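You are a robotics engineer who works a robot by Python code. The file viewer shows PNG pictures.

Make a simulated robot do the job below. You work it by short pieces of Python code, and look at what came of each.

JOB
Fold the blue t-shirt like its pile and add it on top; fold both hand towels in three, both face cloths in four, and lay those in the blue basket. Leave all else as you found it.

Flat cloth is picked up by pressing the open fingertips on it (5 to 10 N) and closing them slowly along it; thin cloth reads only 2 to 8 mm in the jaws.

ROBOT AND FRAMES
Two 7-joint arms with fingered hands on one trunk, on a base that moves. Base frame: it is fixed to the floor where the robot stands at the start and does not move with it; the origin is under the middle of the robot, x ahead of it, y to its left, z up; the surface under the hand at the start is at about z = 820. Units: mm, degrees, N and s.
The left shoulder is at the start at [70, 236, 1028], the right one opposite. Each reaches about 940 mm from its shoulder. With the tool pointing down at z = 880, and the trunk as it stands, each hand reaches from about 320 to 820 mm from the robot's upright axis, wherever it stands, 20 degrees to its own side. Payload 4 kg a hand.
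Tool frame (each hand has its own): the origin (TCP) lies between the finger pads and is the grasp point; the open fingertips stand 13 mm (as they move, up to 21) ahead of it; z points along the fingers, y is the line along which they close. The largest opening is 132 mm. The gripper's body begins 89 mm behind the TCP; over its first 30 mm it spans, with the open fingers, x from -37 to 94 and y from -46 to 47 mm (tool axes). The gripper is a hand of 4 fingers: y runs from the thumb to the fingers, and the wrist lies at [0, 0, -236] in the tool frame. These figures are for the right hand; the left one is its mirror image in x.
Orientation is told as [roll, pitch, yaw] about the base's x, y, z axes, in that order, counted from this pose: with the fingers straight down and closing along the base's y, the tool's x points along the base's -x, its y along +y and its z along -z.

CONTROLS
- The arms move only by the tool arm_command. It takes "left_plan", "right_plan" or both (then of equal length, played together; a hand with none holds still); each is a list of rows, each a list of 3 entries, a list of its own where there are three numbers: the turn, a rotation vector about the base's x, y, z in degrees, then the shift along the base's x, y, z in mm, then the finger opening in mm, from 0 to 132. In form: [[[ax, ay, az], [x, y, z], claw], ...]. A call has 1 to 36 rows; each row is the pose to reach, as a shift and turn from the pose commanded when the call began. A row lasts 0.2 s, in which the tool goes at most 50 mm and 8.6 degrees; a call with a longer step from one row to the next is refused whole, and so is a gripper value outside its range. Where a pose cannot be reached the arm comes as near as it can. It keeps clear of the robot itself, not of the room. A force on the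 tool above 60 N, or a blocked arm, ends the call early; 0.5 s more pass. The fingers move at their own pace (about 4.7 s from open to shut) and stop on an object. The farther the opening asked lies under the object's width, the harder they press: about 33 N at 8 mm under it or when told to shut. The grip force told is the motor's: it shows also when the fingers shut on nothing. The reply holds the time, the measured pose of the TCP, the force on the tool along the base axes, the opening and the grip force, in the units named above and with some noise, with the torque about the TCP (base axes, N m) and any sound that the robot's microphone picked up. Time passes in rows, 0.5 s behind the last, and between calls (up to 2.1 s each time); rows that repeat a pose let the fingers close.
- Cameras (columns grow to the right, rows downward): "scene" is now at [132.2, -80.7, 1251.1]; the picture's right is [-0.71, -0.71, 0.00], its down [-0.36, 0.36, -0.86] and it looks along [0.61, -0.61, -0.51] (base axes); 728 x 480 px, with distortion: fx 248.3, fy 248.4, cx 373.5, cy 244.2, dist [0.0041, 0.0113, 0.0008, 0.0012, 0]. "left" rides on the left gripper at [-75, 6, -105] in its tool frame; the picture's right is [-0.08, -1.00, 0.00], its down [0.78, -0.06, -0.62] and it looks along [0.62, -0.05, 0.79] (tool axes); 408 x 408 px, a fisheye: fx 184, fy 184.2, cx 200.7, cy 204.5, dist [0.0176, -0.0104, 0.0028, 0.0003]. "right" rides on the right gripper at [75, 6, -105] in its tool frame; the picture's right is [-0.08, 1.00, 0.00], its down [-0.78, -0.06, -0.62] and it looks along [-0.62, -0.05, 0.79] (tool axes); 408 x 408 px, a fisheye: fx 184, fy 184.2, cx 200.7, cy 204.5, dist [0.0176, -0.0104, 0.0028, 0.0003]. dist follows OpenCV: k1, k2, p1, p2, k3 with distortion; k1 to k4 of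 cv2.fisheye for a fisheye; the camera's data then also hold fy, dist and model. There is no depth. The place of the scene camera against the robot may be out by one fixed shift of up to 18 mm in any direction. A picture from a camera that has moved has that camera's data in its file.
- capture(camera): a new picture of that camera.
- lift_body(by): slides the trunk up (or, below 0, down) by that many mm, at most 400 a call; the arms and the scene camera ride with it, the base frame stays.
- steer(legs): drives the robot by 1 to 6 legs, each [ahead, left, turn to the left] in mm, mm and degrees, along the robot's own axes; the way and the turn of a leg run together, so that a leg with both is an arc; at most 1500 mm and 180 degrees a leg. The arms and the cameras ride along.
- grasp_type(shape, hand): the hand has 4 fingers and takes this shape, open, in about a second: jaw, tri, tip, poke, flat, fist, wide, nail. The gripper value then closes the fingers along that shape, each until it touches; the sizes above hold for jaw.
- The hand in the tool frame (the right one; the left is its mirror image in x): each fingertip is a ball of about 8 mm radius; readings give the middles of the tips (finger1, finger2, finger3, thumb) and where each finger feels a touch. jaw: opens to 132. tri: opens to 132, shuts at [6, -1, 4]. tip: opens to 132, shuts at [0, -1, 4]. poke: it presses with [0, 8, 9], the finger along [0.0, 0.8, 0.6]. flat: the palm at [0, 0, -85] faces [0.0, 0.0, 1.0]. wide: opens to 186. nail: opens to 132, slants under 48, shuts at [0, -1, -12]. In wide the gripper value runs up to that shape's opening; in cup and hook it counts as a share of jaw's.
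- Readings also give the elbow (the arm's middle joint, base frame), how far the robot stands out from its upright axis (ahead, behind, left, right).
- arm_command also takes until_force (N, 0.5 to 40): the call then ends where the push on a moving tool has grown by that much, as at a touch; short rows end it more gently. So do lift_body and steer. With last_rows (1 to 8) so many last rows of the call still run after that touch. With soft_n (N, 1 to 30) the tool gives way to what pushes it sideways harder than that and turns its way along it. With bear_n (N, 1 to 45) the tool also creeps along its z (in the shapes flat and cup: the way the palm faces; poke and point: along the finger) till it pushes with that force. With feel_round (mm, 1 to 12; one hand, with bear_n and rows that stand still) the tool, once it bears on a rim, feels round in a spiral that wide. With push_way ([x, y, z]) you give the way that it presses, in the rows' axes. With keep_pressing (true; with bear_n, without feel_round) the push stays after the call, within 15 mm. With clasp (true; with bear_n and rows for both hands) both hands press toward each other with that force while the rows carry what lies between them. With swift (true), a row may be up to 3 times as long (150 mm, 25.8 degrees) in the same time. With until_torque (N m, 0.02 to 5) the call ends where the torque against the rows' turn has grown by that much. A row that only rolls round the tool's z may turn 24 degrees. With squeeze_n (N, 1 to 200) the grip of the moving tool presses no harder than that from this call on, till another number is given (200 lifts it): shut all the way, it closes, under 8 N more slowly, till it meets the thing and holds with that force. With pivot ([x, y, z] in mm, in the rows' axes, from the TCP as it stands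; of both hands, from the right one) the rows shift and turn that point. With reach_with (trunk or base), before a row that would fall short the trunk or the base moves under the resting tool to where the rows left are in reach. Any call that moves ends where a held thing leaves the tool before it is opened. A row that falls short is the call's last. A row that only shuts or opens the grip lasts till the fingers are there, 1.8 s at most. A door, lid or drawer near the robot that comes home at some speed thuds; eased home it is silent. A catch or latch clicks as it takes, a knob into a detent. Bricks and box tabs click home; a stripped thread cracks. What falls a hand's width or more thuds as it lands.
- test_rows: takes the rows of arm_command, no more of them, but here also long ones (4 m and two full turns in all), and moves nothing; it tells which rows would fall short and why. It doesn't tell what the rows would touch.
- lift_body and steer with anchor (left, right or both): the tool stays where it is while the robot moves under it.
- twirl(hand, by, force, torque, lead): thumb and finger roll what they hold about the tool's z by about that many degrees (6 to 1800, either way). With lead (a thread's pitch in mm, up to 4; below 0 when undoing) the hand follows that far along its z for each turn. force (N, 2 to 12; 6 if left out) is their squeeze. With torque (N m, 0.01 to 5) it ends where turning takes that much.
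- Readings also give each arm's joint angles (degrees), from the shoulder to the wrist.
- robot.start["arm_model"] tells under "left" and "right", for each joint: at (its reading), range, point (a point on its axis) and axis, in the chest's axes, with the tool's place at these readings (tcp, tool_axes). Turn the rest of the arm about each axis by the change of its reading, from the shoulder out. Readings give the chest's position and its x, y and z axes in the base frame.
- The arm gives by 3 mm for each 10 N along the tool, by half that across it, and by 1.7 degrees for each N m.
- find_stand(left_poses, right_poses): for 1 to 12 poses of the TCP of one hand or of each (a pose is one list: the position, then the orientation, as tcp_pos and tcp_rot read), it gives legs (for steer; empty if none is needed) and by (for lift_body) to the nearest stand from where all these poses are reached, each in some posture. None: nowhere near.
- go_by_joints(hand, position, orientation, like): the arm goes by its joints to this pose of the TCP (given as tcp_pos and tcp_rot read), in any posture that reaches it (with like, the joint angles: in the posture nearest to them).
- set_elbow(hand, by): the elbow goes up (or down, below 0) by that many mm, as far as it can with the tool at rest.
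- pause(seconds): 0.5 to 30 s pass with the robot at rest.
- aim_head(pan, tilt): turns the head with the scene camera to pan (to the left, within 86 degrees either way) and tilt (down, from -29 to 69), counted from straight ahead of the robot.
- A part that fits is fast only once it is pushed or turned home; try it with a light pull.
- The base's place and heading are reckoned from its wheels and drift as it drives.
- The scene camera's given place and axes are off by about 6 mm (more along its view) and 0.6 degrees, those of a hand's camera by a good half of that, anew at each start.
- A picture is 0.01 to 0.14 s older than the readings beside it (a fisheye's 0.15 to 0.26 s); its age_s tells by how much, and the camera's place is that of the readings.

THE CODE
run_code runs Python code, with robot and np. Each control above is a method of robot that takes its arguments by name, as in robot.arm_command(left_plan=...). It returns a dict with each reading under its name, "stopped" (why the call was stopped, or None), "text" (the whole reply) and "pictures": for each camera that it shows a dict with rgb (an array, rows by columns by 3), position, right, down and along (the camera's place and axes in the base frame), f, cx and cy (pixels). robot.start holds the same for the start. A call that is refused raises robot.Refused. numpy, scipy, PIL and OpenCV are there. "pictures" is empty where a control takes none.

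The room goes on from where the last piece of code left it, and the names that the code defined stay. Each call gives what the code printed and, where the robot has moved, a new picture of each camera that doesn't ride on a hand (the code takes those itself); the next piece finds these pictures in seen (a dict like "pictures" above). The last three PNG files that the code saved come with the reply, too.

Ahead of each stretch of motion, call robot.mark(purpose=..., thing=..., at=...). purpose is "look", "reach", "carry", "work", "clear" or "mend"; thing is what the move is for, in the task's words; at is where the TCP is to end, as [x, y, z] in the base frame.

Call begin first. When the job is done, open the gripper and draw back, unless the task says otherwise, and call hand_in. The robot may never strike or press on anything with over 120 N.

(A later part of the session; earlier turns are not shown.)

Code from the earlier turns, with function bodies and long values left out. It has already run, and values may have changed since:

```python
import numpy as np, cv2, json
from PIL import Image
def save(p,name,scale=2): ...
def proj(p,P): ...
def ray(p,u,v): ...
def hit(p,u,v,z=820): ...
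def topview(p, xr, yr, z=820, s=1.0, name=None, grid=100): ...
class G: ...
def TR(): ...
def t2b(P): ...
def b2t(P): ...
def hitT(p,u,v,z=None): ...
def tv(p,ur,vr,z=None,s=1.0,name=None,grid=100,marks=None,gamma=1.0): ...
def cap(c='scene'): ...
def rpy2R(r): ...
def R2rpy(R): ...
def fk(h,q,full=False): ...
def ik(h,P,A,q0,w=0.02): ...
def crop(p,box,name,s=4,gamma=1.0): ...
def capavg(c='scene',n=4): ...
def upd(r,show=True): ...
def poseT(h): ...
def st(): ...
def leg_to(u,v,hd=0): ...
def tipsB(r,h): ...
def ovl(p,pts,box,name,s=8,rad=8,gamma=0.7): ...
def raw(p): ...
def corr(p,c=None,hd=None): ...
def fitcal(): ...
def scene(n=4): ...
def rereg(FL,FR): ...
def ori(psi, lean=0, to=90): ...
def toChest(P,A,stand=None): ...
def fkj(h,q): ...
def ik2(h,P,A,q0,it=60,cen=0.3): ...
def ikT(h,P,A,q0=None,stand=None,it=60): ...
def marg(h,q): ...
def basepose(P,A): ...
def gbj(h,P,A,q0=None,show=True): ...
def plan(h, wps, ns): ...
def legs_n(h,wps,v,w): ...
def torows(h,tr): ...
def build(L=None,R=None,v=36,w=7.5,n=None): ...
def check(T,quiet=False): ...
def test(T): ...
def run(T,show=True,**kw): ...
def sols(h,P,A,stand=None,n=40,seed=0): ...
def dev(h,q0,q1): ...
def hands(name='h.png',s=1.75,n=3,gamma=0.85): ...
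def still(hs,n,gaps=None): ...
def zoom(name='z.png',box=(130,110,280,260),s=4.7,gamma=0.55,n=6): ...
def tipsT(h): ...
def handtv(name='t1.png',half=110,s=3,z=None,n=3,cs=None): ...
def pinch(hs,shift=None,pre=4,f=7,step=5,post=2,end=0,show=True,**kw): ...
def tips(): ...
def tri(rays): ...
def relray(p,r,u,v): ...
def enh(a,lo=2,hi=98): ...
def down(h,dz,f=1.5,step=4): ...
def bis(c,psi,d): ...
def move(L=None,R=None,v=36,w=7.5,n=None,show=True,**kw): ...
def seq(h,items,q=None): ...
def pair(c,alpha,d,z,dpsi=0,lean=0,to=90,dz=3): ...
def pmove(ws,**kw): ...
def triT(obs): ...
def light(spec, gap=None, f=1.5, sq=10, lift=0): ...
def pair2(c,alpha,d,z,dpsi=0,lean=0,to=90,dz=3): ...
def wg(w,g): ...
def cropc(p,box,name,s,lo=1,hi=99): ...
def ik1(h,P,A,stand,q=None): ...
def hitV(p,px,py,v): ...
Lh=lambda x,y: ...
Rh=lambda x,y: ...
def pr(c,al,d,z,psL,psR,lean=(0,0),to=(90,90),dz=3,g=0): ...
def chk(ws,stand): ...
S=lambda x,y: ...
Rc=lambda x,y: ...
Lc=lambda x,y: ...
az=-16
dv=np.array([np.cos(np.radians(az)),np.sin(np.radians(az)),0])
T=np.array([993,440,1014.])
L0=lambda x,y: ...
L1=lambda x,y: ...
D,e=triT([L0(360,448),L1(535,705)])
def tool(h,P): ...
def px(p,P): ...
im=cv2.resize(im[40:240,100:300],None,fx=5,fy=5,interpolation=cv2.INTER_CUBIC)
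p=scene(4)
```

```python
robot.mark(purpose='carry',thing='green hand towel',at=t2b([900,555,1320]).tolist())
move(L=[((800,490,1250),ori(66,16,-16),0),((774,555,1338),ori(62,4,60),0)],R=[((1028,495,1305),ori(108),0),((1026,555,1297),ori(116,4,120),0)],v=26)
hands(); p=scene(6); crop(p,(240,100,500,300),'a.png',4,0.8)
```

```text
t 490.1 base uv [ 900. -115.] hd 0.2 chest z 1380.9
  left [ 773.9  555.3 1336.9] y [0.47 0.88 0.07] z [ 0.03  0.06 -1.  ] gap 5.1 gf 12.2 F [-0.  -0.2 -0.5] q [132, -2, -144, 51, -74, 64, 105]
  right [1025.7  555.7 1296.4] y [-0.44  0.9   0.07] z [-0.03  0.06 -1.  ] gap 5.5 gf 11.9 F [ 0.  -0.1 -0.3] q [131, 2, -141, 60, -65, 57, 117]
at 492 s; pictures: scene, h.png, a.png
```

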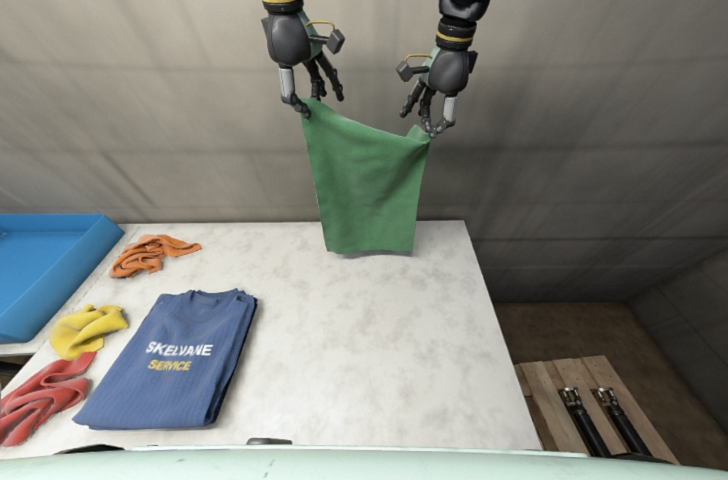

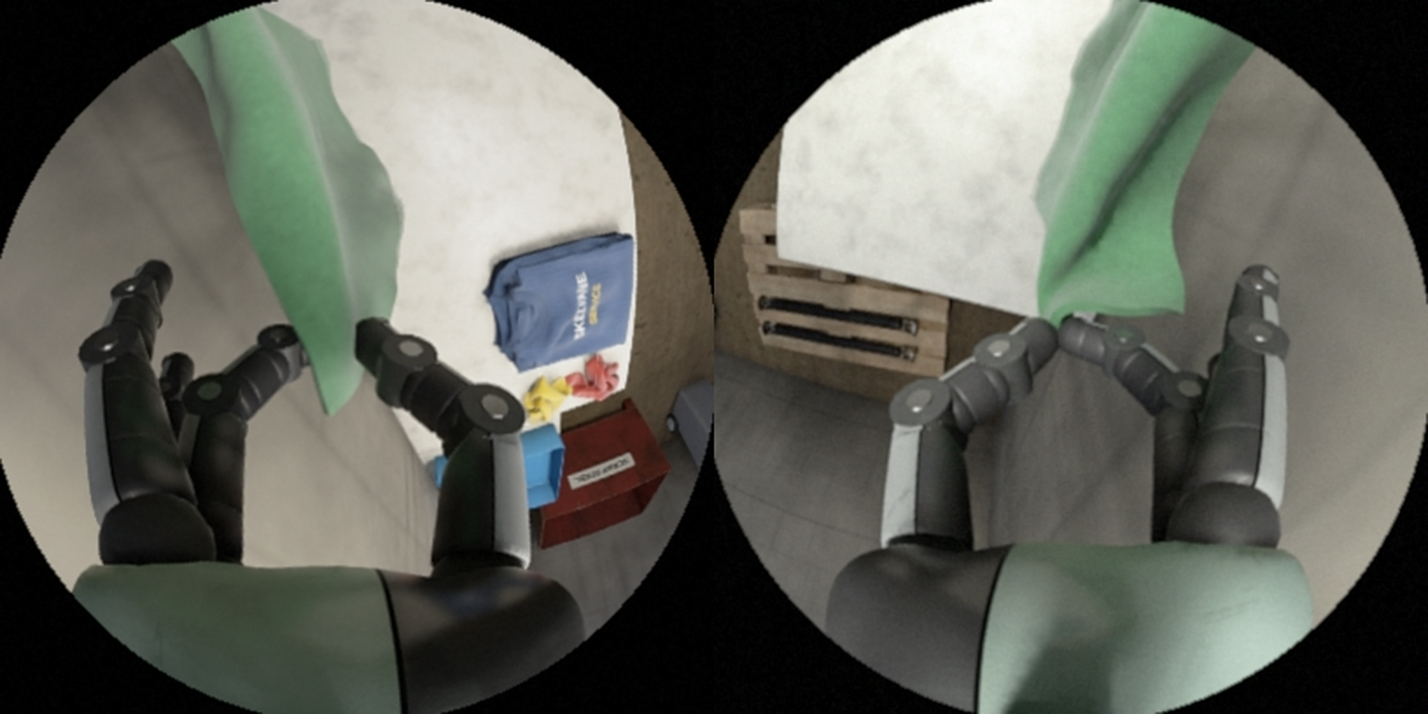

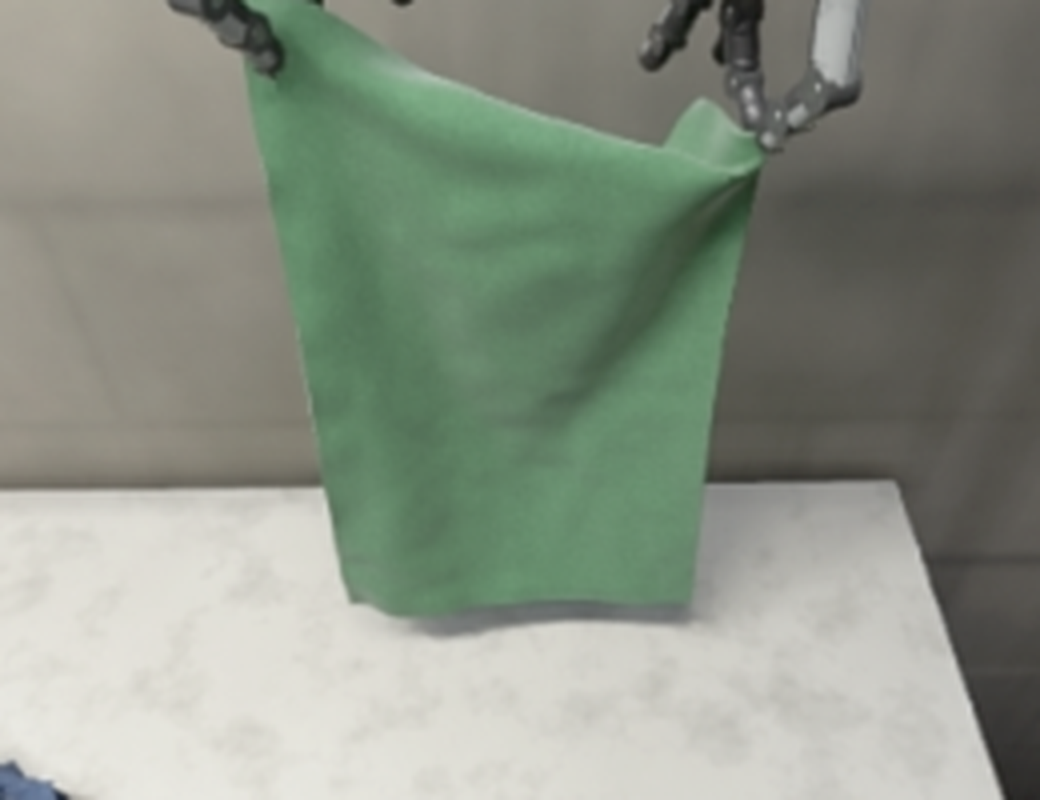

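```python
S=lambda x,y:(240+x/4,100+y/4)
for xy in ((350,603),(420,616),(692,603)): print(hitV(p,*S(*xy),555),hitV(p,*S(*xy),540))
def hp(v,z,psL,psR,dv=0,dz=42,u=900,d=253,lean=0): return ((u-d/2,v+dv/2,z+dz/2),ori(psL,lean),0),((u+d/2,v-dv/2,z-dz/2),ori(psR,lean),0)
chk([hp(505,1290,60,118),hp(330,1125,50,130),hp(150,950,40,140),hp(190,985,42,138),hp(290,930,50,130,30,30)],(900,-115,0,1381))
```

```text
[747. 555. 860.] [752. 540. 880.]
[807. 555. 840.] [810. 540. 861.]
[1049.  555.  861.] [1045.  540.  882.]
   left (900, -115, 0, 1381) [ 774.  505. 1311.] err 0 0 m 9 [135, 4, -138, 67, -71, 58, 113]
   left (900, -115, 0, 1381) [ 774.  330. 1146.] err 0 0 m 21 [127, 27, -122, 120, -63, 22, 139]
   left (900, -115, 0, 1381) [774. 150. 971.] err 0 0 m 2 [98, 21, -125, 142, -63, -19, 154]
   left (900, -115, 0, 1381) [ 774.  190. 1006.] err 0 0 m 4 [106, 25, -123, 140, -62, -10, 151]
   left (900, -115, 0, 1381) [774. 305. 945.] err 0 0 m 22 [95, 27, -121, 115, -62, -7, 134]
   right (900, -115, 0, 1381) [1026.  505. 1269.] err 0 0 m 13 [131, 8, -134, 71, -69, 50, 118]
   right (900, -115, 0, 1381) [1026.  330. 1104.] err 0 0 m 22 [121, 28, -122, 120, -62, 16, 139]
   right (900, -115, 0, 1381) [1026.  150.  929.] err 0 0 m 7 [89, 23, -125, 137, -64, -26, 148]
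   right (900, -115, 0, 1381) [1026.  190.  964.] err 0 0 m 8 [97, 26, -123, 136, -63, -16, 146]
   right (900, -115, 0, 1381) [1026.  275.  915.] err 0 0 m 22 [89, 28, -121, 117, -62, -14, 135]
at 492 s; pictures: none, as the robot has not moved
```

```python
robot.mark(purpose='work',thing='green hand towel',at=t2b([900,160,955]).tolist())
pmove([hp(495,1288,60,118),hp(330,1128,50,130),hp(160,955,40,140)],v=30)
p=scene(6); tv(p,(650,1150),(50,650),826,1.6,'a.png',50,gamma=0.85); hands()
```

```text
t 497.1 base uv [ 900. -115.] hd 0.2 chest z 1382.2
  left [773.7 160.1 977.4] y [ 0.77  0.64 -0.  ] z [-0. -0. -1.] gap 5.1 gf 12.1 F [0. 0. 0.] q [101, 22, -126, 142, -61, -18, 153]
  right [1026.   158.6  934. ] y [-0.76  0.65 -0.  ] z [ 0. -0. -1.] gap 5.5 gf 12.3 F [-0.3 -0.   0. ] q [91, 22, -126, 137, -63, -24, 149]
at 497 s; pictures: scene, a.png, h.png
```

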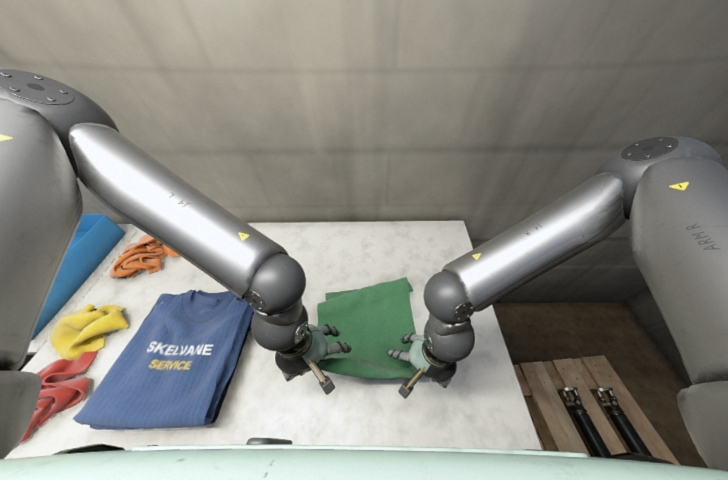

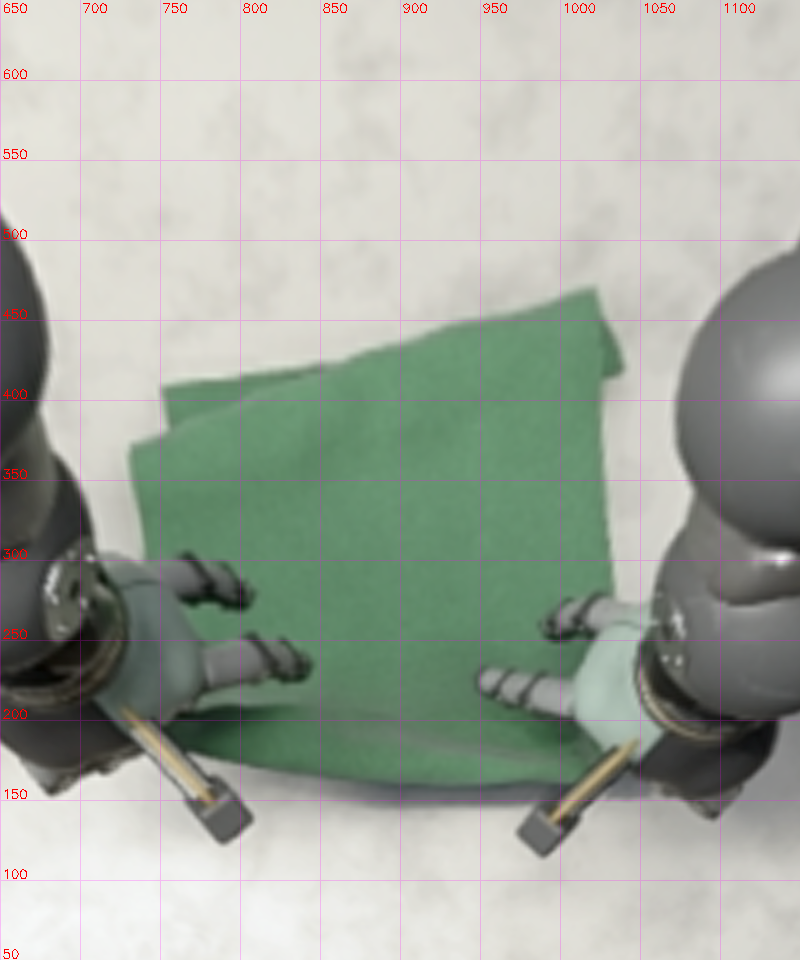

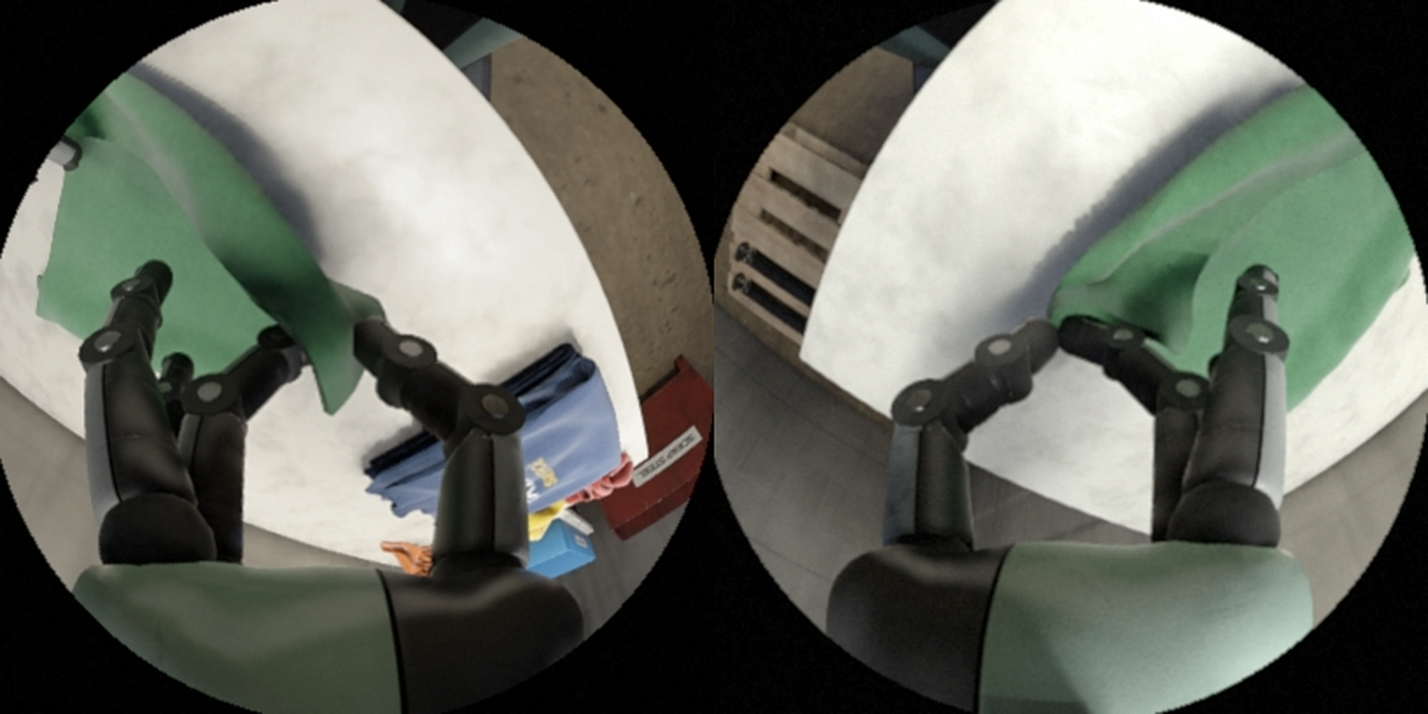

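```python
ws=[hp(330,1150,50,130),hp(500,1300,58,120,lean=5),hp(612,1312,60,118,lean=17)]
chk(ws[1:],(900,-115,0,1381))
robot.mark(purpose='mend',thing='green hand towel',at=t2b([900,612,1312]).tolist())
pmove(ws,v=30,n=[6,8,7])
for i in range(4): capavg('scene',4)
p=scene(6); crop(p,(240,80,500,280),'a.png',4,0.8)
```

```text
left (900, -115, 0, 1381) [ 774.  500. 1321.] err 0 0 m 14 [138, 9, -133, 75, -69, 50, 117]
   left (900, -115, 0, 1381) [ 774.  612. 1333.] err 0 0 m 13 [128, 2, -134, 50, -69, 43, 108]
   right (900, -115, 0, 1381) [1026.  500. 1279.] err 0 0 m 16 [134, 12, -130, 79, -68, 43, 122]
   right (900, -115, 0, 1381) [1026.  612. 1291.] err 0 0 m 17 [125, 6, -130, 57, -67, 35, 114]
t 503.2 base uv [ 900. -115.] hd 0.2 chest z 1381.7
  left [ 773.4  611.8 1331.7] y [0.5  0.83 0.25] z [-0.    0.29 -0.96] gap 5.1 gf 12.1 F [-0.   0.1 -0.7] q [130, 4, -134, 55, -67, 42, 111]
  right [1026.2  612.6 1291. ] y [-0.47  0.84  0.26] z [ 0.    0.29 -0.96] gap 5.1 gf 12.1 F [ 0.2 -0.2 -0.4] q [125, 7, -127, 58, -70, 33, 113]
at 505 s; pictures: scene, a.png
```

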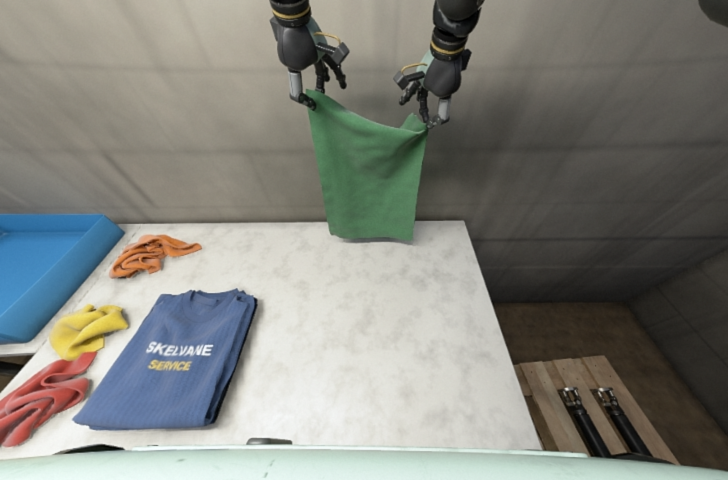

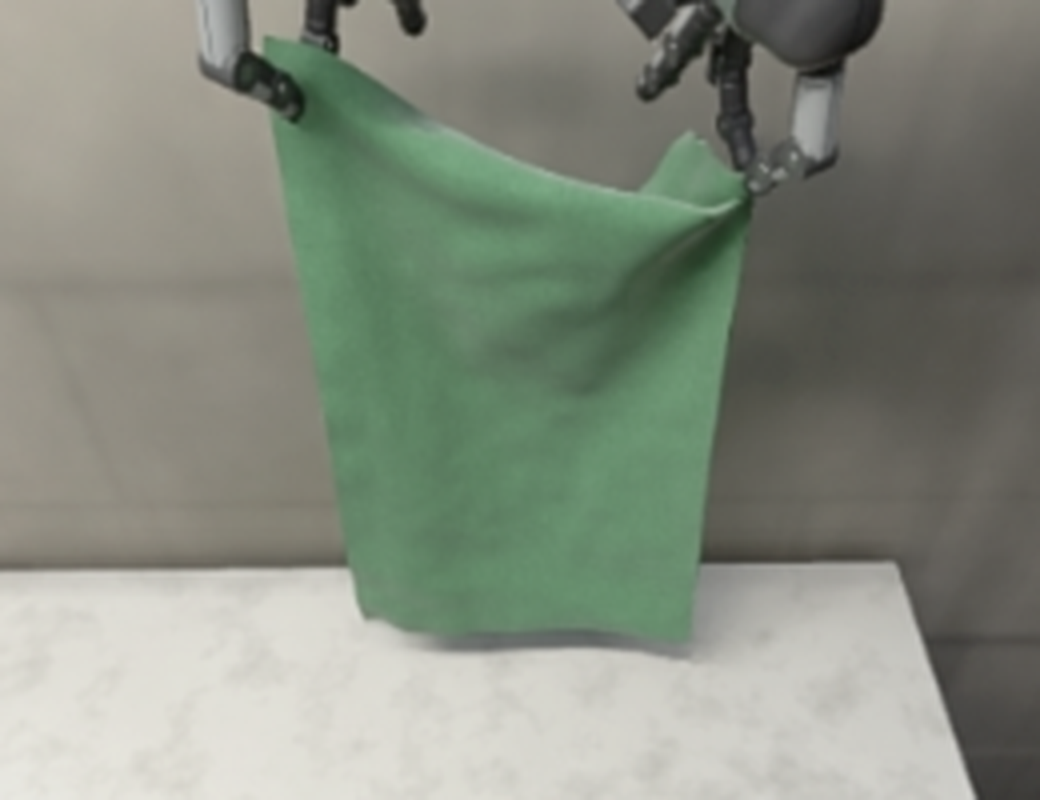

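```python
robot.mark(purpose='work',thing='green hand towel',at=t2b([900,440,1262]).tolist())
pmove([hp(565,1297,60,118,lean=11),hp(440,1264,56,122,lean=0)],v=24)
p=scene(6); crop(p,(260,160,480,320),'a.png',5,0.8)
```

```text
t 508.1 base uv [ 900. -115.] hd 0.2 chest z 1381.8
  left [ 773.1  438.7 1286.2] y [0.56 0.83 0.01] z [ 0.    0.01 -1.  ] gap 5.1 gf 12.1 F [ 0.1  0.  -0.3] q [137, 18, -125, 91, -72, 44, 122]
  right [1026.9  439.1 1244.1] y [-0.53  0.85  0.  ] z [-0. -0. -1.] gap 3.1 gf 11.6 F [ 0.1 -0.2 -0.1] q [131, 20, -121, 93, -73, 37, 126]
at 509 s; pictures: scene, a.png
```

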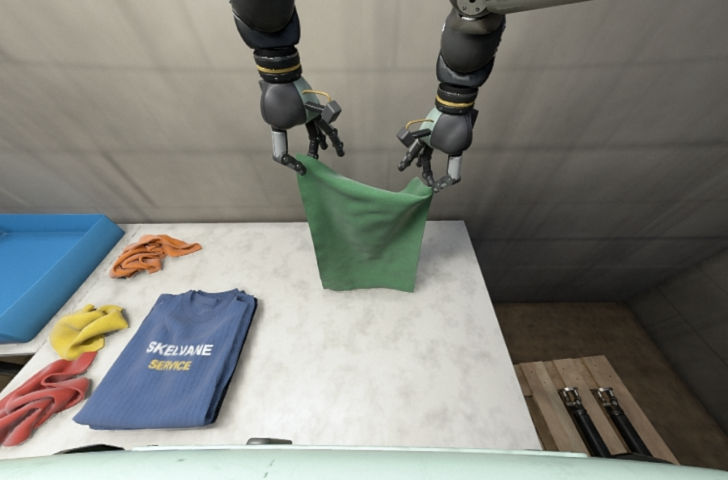

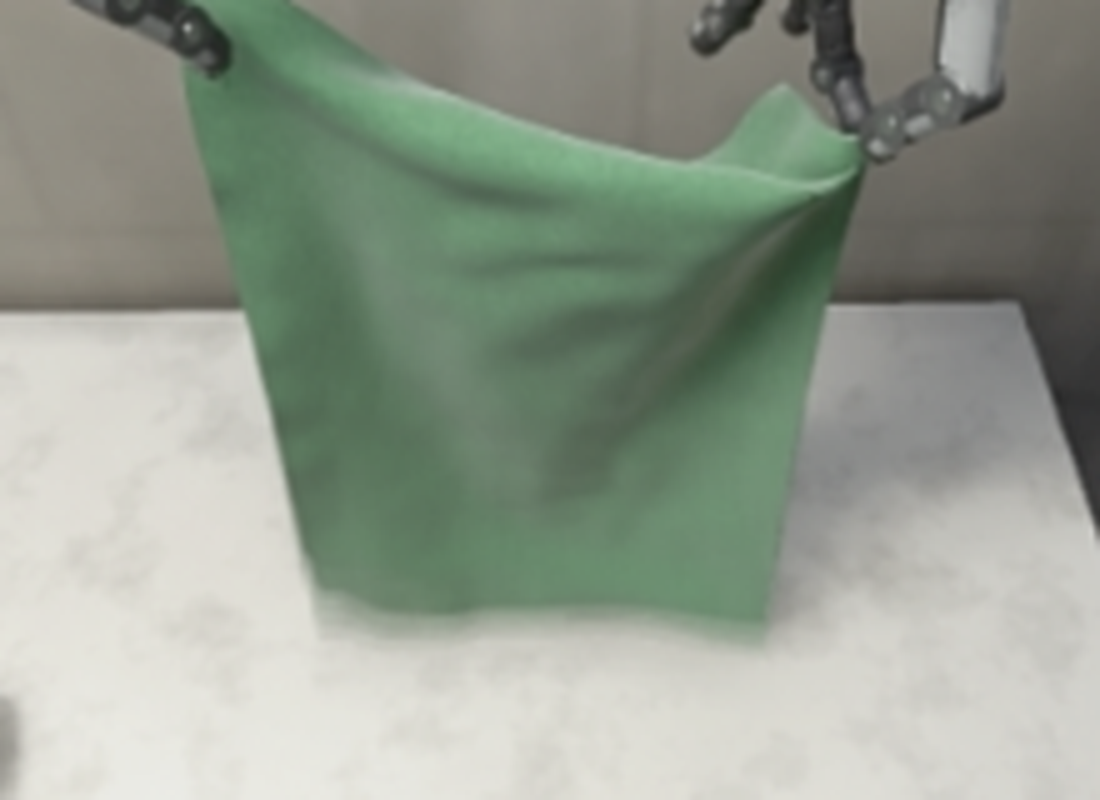

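```python
p=scene(2); G.L=capavg('left',1); G.R=capavg('right',1); crop(p,(290,230,450,320),'a.png',7,0.8)
a=np.hstack([G.L['rgb'],G.R['rgb']]); Image.fromarray(a).resize((1428,714),Image.LANCZOS).save('h.png')
print(hitT(p,368,287,824).round())
```

```text
[891. 431. 824.]
at 511 s; pictures: a.png, h.png
```

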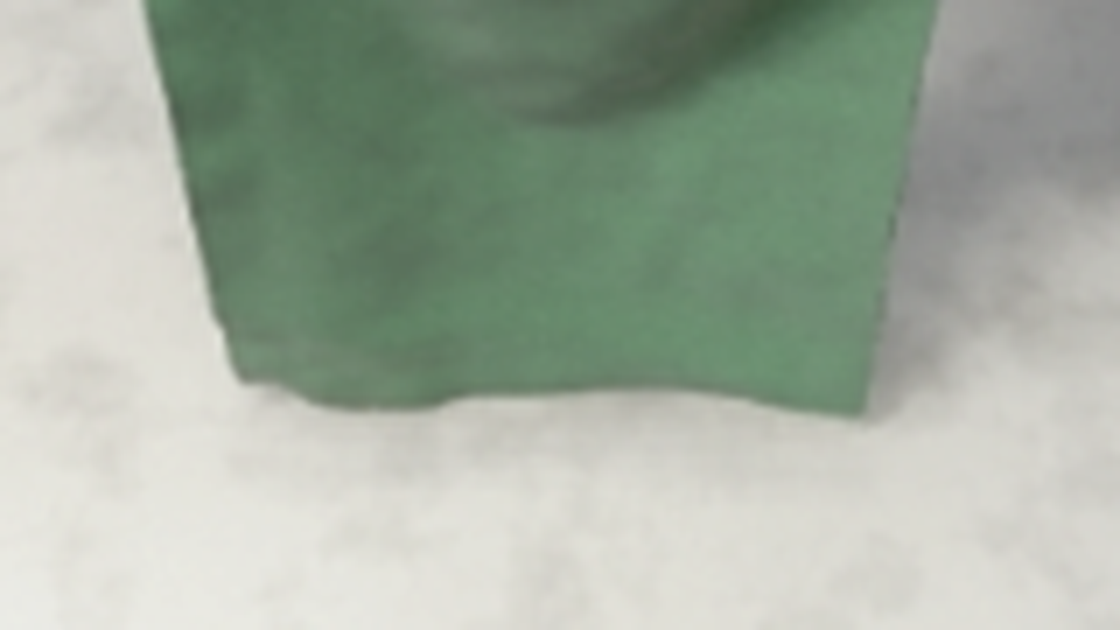

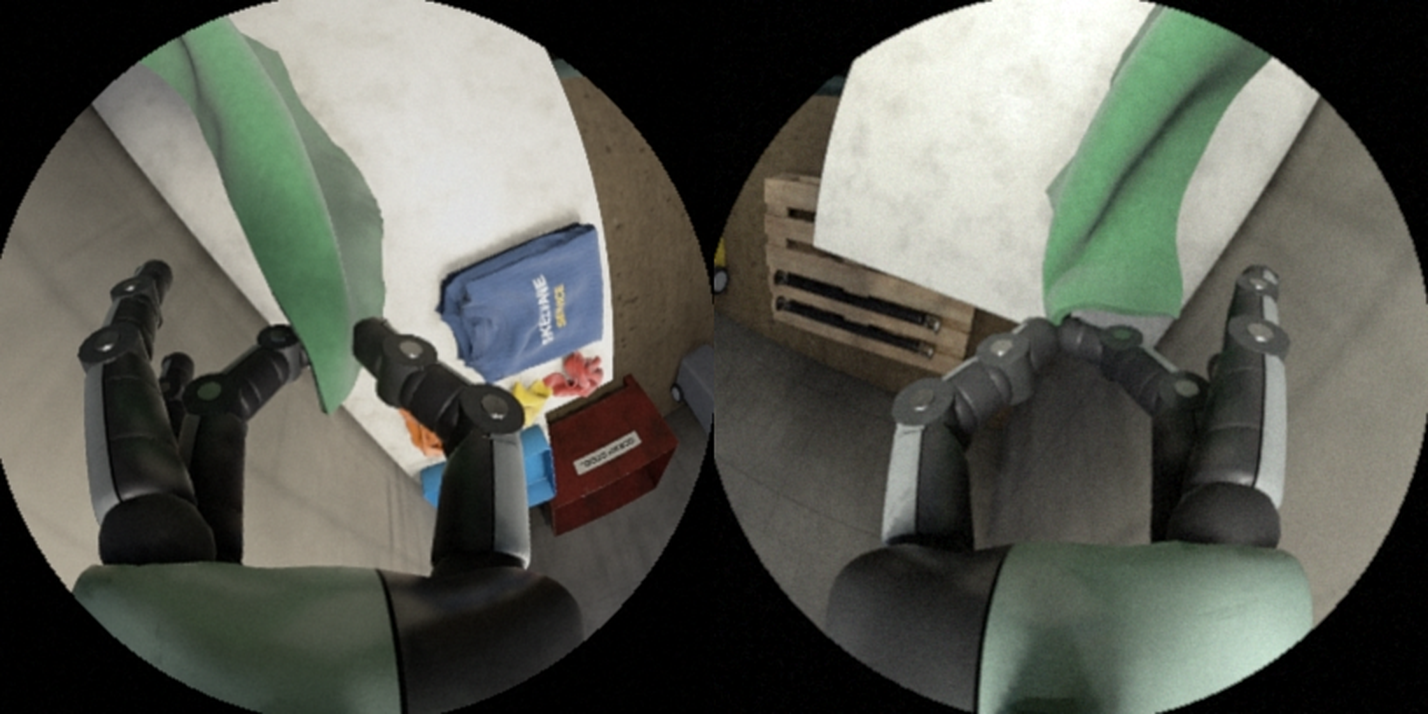

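```python
robot.mark(purpose='mend',thing='green hand towel',at=t2b([900,450,1200]).tolist())
pmove([hp(500,1282,58,120,lean=6,d=248),hp(618,1275,60,118,lean=16,d=248)],v=22,n=[4,7],show=False)
robot.mark(purpose='work',thing='green hand towel',at=t2b([900,400,1170]).tolist())
pmove([hp(590,1258,60,118,lean=13,d=248),hp(490,1232,58,120,lean=4,d=248),hp(400,1175,54,124,lean=0,d=248)],v=24)
p=scene(2); crop(p,(260,180,480,340),'a.png',5,0.8)
```

```text
t 517.3 base uv [ 900. -115.] hd 0.2 chest z 1381.8
  left [ 775.7  399.3 1196.1] y [0.59 0.81 0.  ] z [ 0.  0. -1.] gap 5.1 gf 12.0 F [-0.2  0.  -0.4] q [128, 25, -119, 105, -70, 30, 131]
  right [1023.8  399.4 1154. ] y [-0.56  0.83  0.  ] z [ 0.  0. -1.] gap 0.0 gf 2.5 F [ 0.3 -0.2 -0.2] q [121, 26, -117, 106, -70, 23, 134]
at 518 s; pictures: scene, a.png
```

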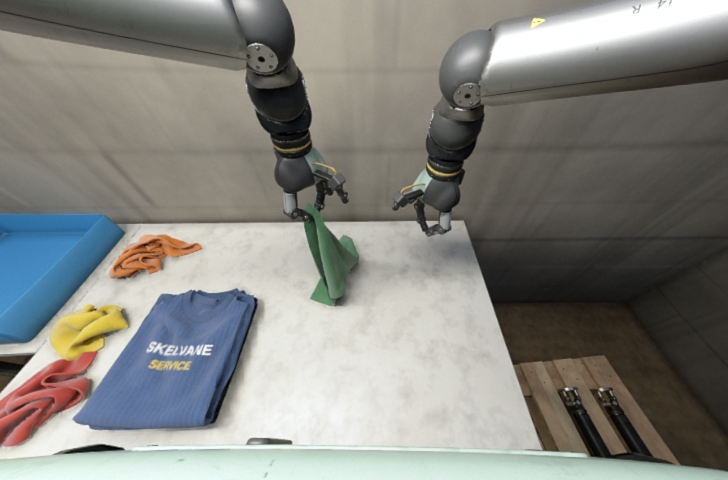

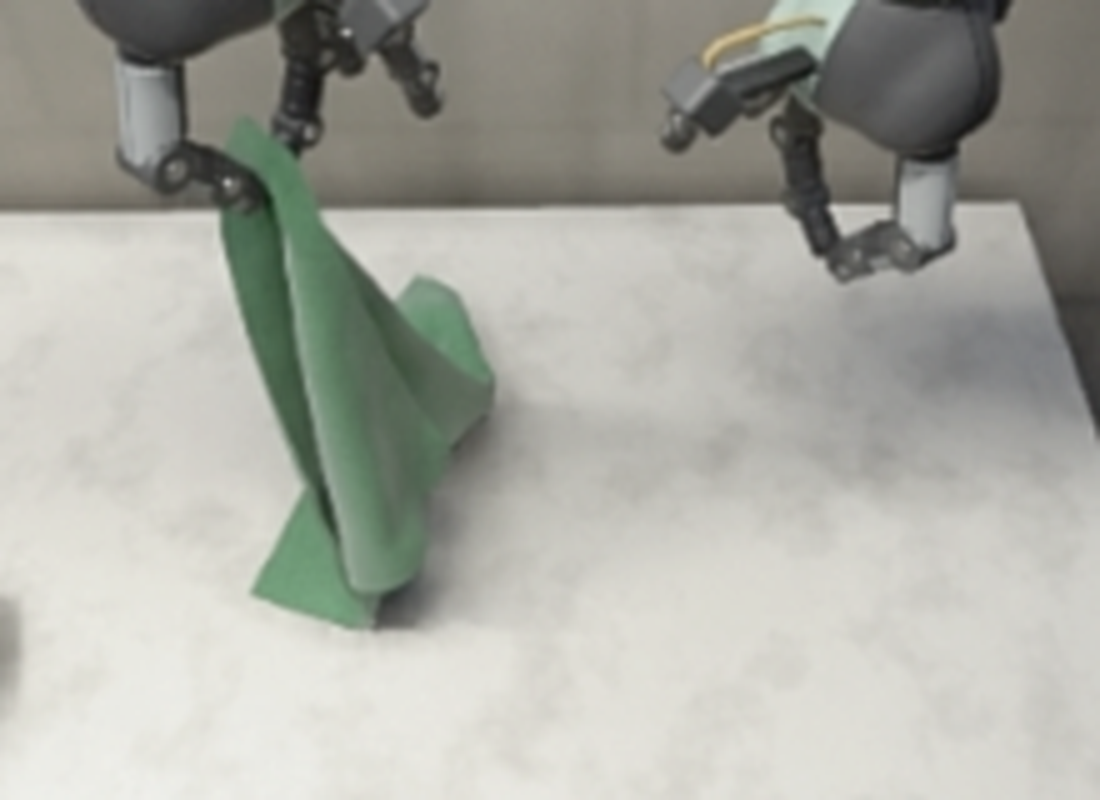

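```python
p=scene(10); G.L=capavg('left',8); G.R=capavg('right',8)
cropc(p,(295,195,375,315),'a.png',8,1,60); crop(G.L,(90,20,290,250),'b.png',4.5,0.8); crop(G.R,(100,0,340,160),'c.png',5,0.8)
```

```text
at 519 s; pictures: a.png, b.png, c.png
```

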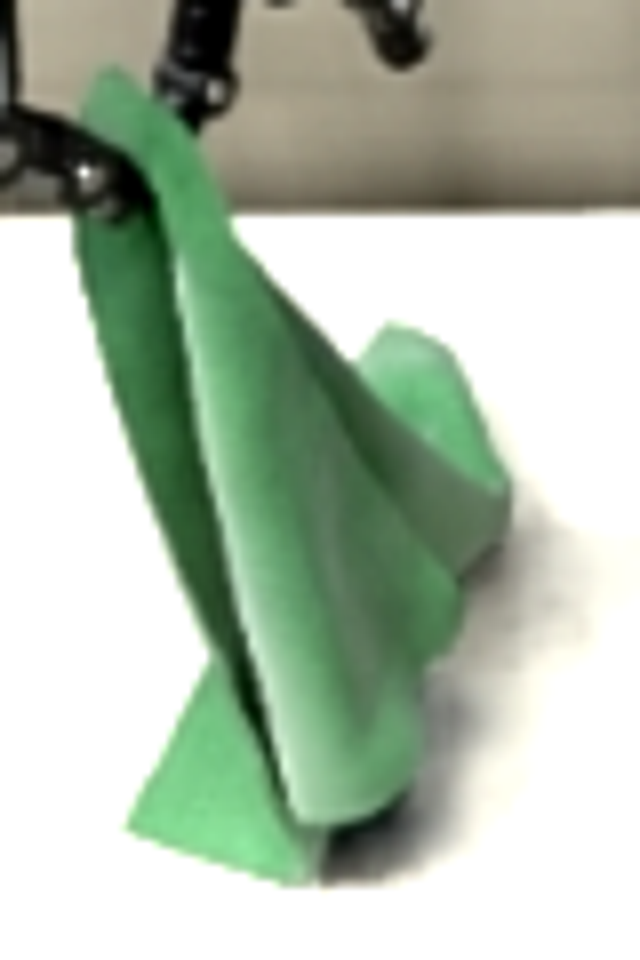

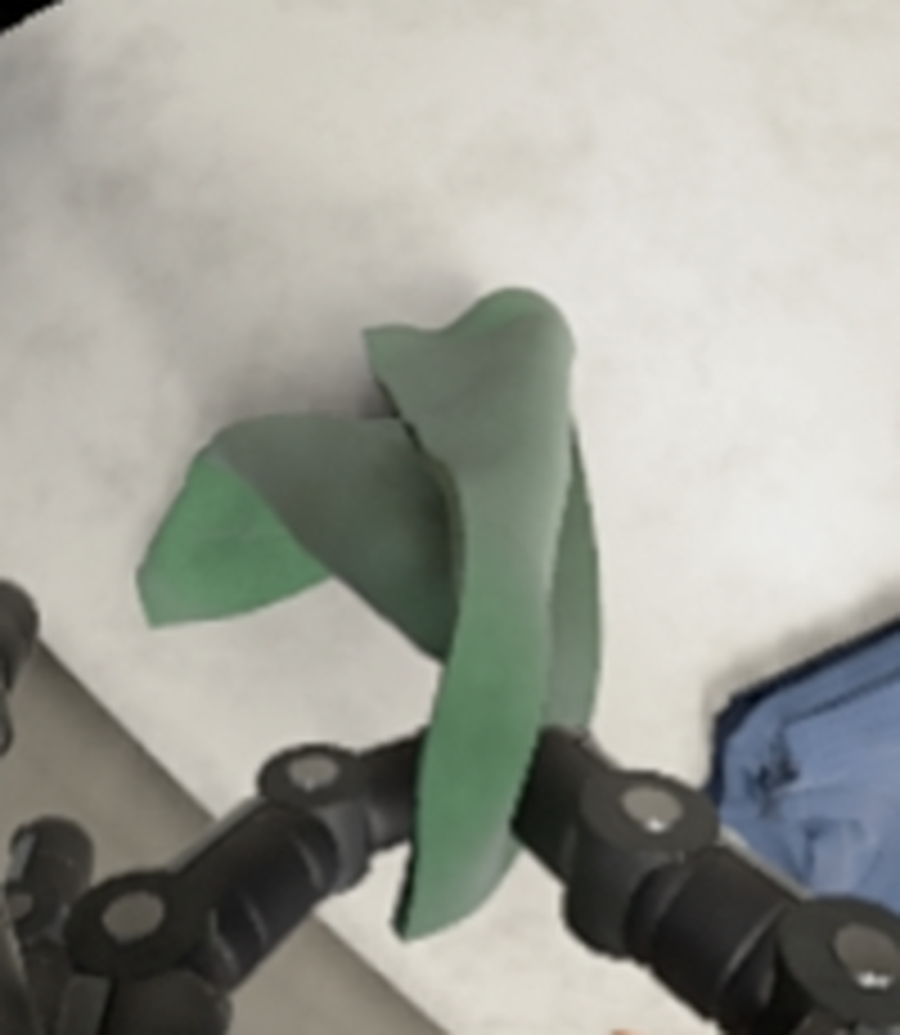

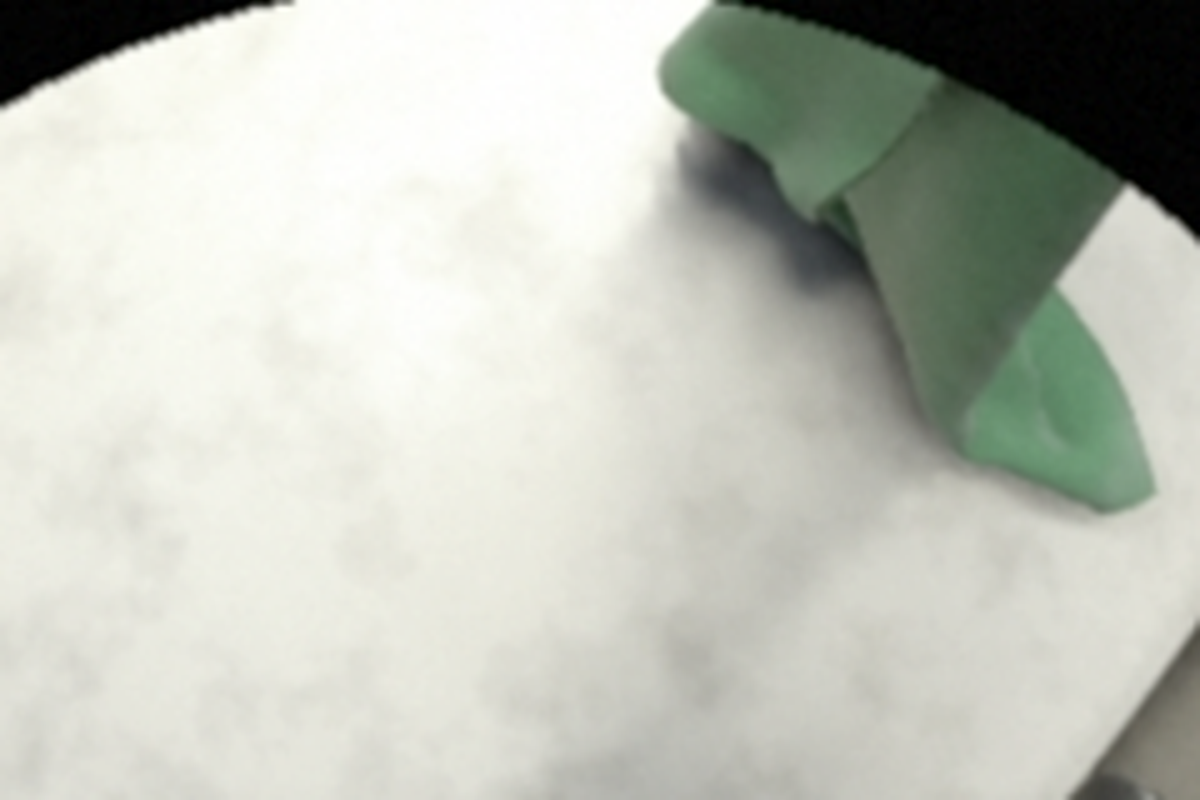

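```python
S=lambda x,y:(p,295+x/8,195+y/8); Lc=lambda x,y:(G.L,90+x/4.5,20+y/4.5); Rc=lambda x,y:(G.R,100+x/5,y/5)
print('A',triT([Lc(365,330),Rc(812,222)]),triT([S(452,652),Rc(812,222)]))
print('valley',triT([Lc(440,330),Rc(765,158)]),triT([S(422,668),Rc(765,158)]))
print('lobe',triT([Lc(520,290),Rc(662,80)]))
print('short edge',triT([Lc(415,430),Rc(900,130)]),triT([Lc(440,465),Rc(940,78)]))
print('inner bottom',hitT(*Rc(965,455),828).round(),hitT(*Lc(400,420),850).round())
```

```text
A (array([850., 413., 949.]), [2.8, 2.8]) (array([842., 414., 923.]), [1.4, 1.4])
valley (array([833., 390., 929.]), [2.2, 2.2]) (array([838., 388., 950.]), [2.8, 2.8])
lobe (array([831., 351., 938.]), [4.4, 4.4])
short edge (array([804., 418., 955.]), [3.6, 3.6]) (array([789., 414., 976.]), [3.3, 3.3])
inner bottom [853. 551. 828.] [801. 444. 850.]
at 519 s; pictures: none, as the robot has not moved
```

```python
robot.mark(purpose='mend',thing='green hand towel',at=t2b([960,440,1075]).tolist())
move(L=[((790,410,1260),ori(54),0),((800,420,1325),ori(54),0)],R=[((1010,430,1110),ori(112,28,190),20),((960,440,1075),ori(100,57,190),24)],v=26)
for i in range(4): capavg('scene',4)
p=scene(8); G.L=capavg('left',6); G.R=capavg('right',6)
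cropc(p,(270,130,400,320),'a.png',5.5,1,70); crop(G.L,(90,20,290,250),'b.png',4.5,0.8); crop(G.R,(80,0,340,260),'c.png',4,0.8)
```

```text
t 521.7 base uv [ 900. -115.] hd 0.2 chest z 1382.2
  left [ 799.5  419.8 1324.8] y [0.59 0.81 0.  ] z [ 0.  0. -1.] gap 5.1 gf 12.0 F [-0.2  0.  -0.5] q [142, 14, -124, 90, -74, 49, 121]
  right [ 959.8  439.1 1075.3] y [-0.17  0.99  0.  ] z [-0.83 -0.14 -0.54] gap 21.8 gf 0.0 F [ 0.2 -0.2  0. ] q [85, 44, -104, 88, -33, 42, 139]
at 523 s; pictures: scene, a.png, b.png, c.png
```

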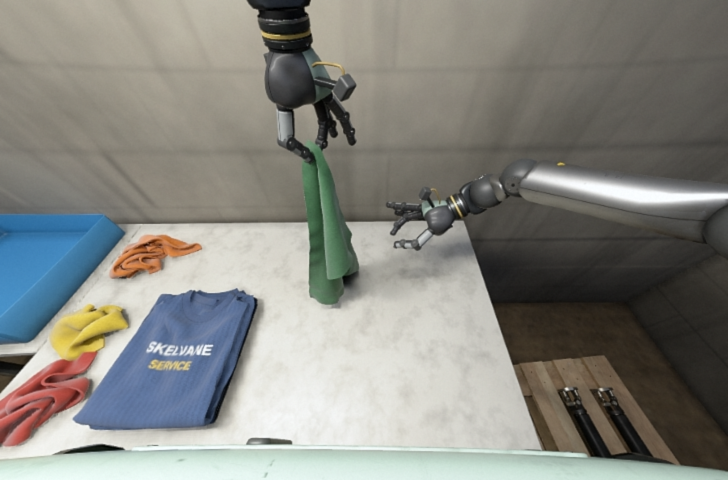

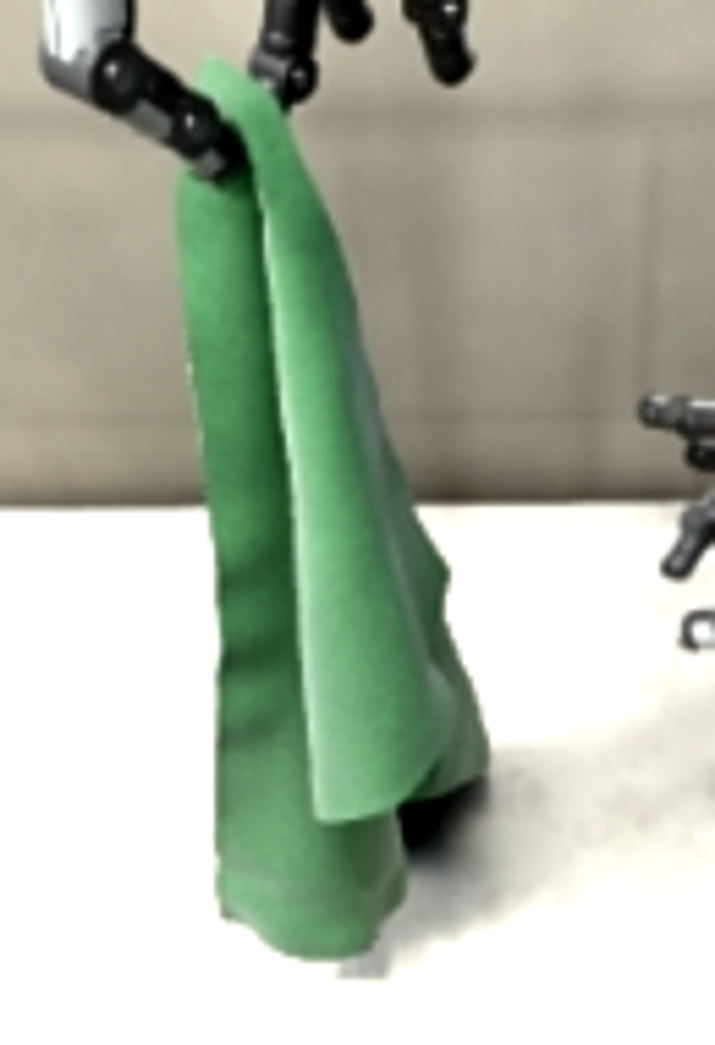

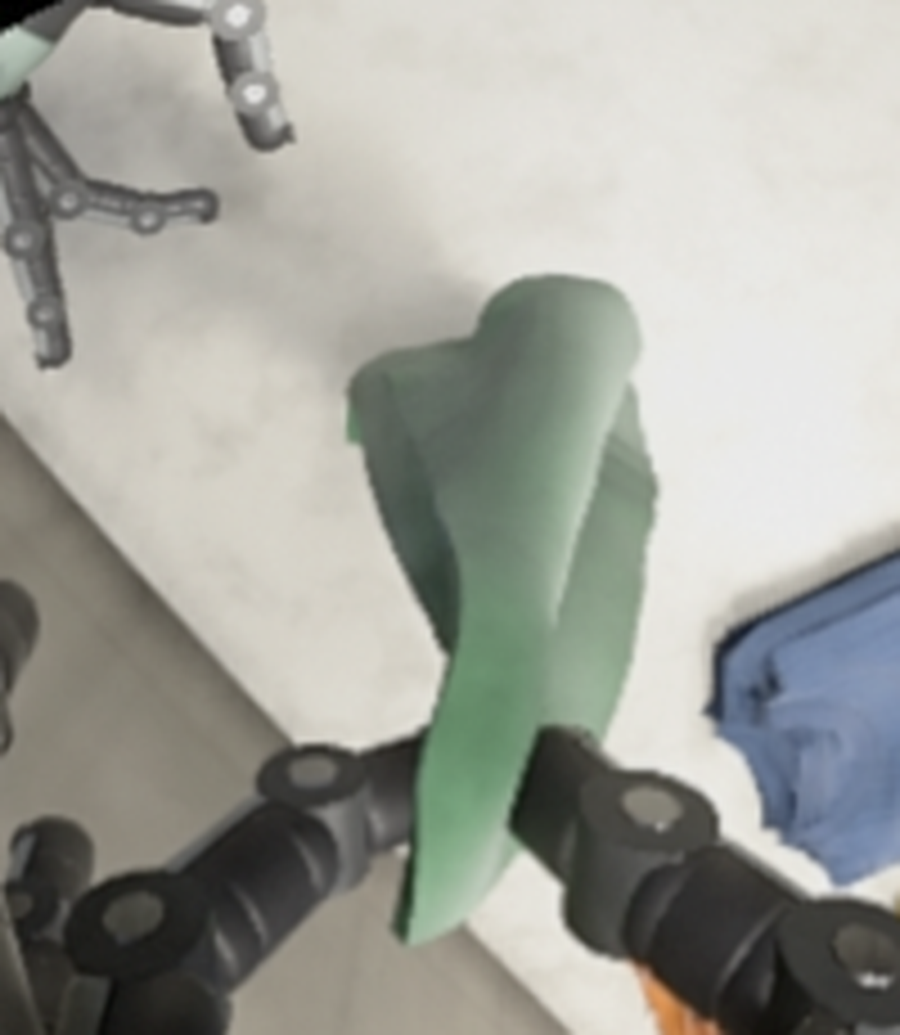

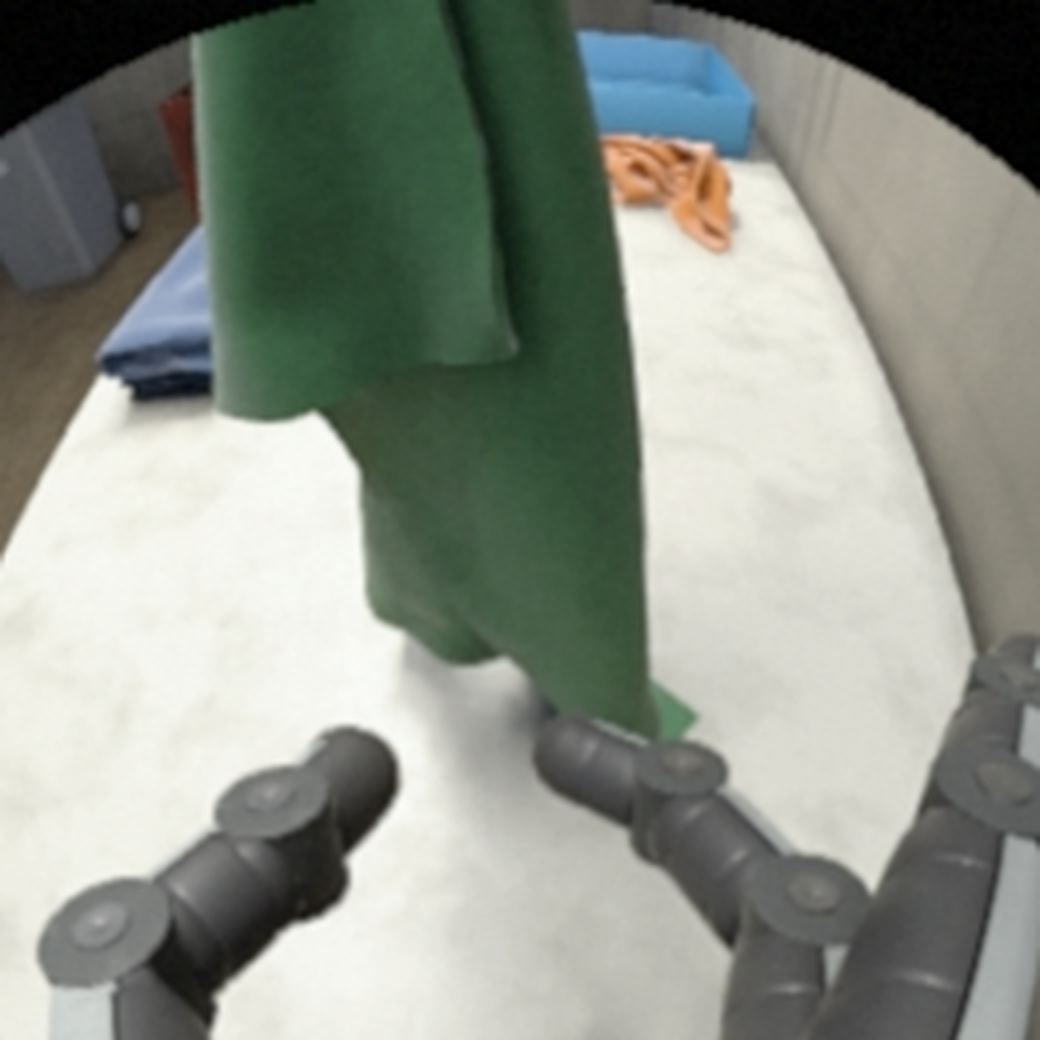

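```python
S=lambda x,y:(p,270+x/5.5,130+y/5.5); Lc=lambda x,y:(G.L,90+x/4.5,20+y/4.5); Rc=lambda x,y:(G.R,80+x/4,y/4)
print('A',triT([Lc(385,370),Rc(518,355)]),triT([S(450,578),Rc(518,355)]))
print('valley',triT([Lc(475,338),Rc(400,368)]))
print('lobe',triT([Lc(560,275),Rc(290,420)]),triT([S(340,822),Rc(225,410)]))
```

```text
A (array([ 855.,  436., 1089.]), [1.1, 1.1]) (array([ 854.,  435., 1088.]), [0.1, 0.1])
valley (array([ 846.,  402., 1077.]), [0.8, 0.8])
lobe (array([ 849.,  363., 1060.]), [5.4, 5.4]) (array([ 812.,  330., 1042.]), [4.3, 4.3])
at 523 s; pictures: none, as the robot has not moved
```

```python
move(L=[((800,420,1325),ori(0),0)],R=[((930,412,1108),ori(106,57,196),22)],n=[10])
for i in range(8): capavg('scene',4)
p=scene(8); G.L=capavg('left',6); G.R0=G.R; G.R=capavg('right',6)
cropc(p,(280,160,420,320),'a.png',6,1,70); crop(G.L,(90,20,290,250),'b.png',4.5,0.8); crop(G.R,(80,0,340,260),'c.png',4,0.7)
```

```text
t 525.3 base uv [ 900. -115.] hd 0.2 chest z 1382.5
  left [ 800.   419.7 1325.6] y [ 1. -0.  0.] z [ 0. -0. -1.] gap 5.1 gf 11.5 F [-0.2 -0.2 -0.6] q [145, 13, -130, 91, -66, 53, 71]
  right [ 929.9  412.5 1107.7] y [-0.27  0.96  0.  ] z [-0.81 -0.23 -0.55] gap 21.8 gf 0.0 F [ 0.1 -0.3 -0.3] q [88, 42, -103, 92, -37, 43, 139]
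at 527 s; pictures: scene, a.png, b.png, c.png
```

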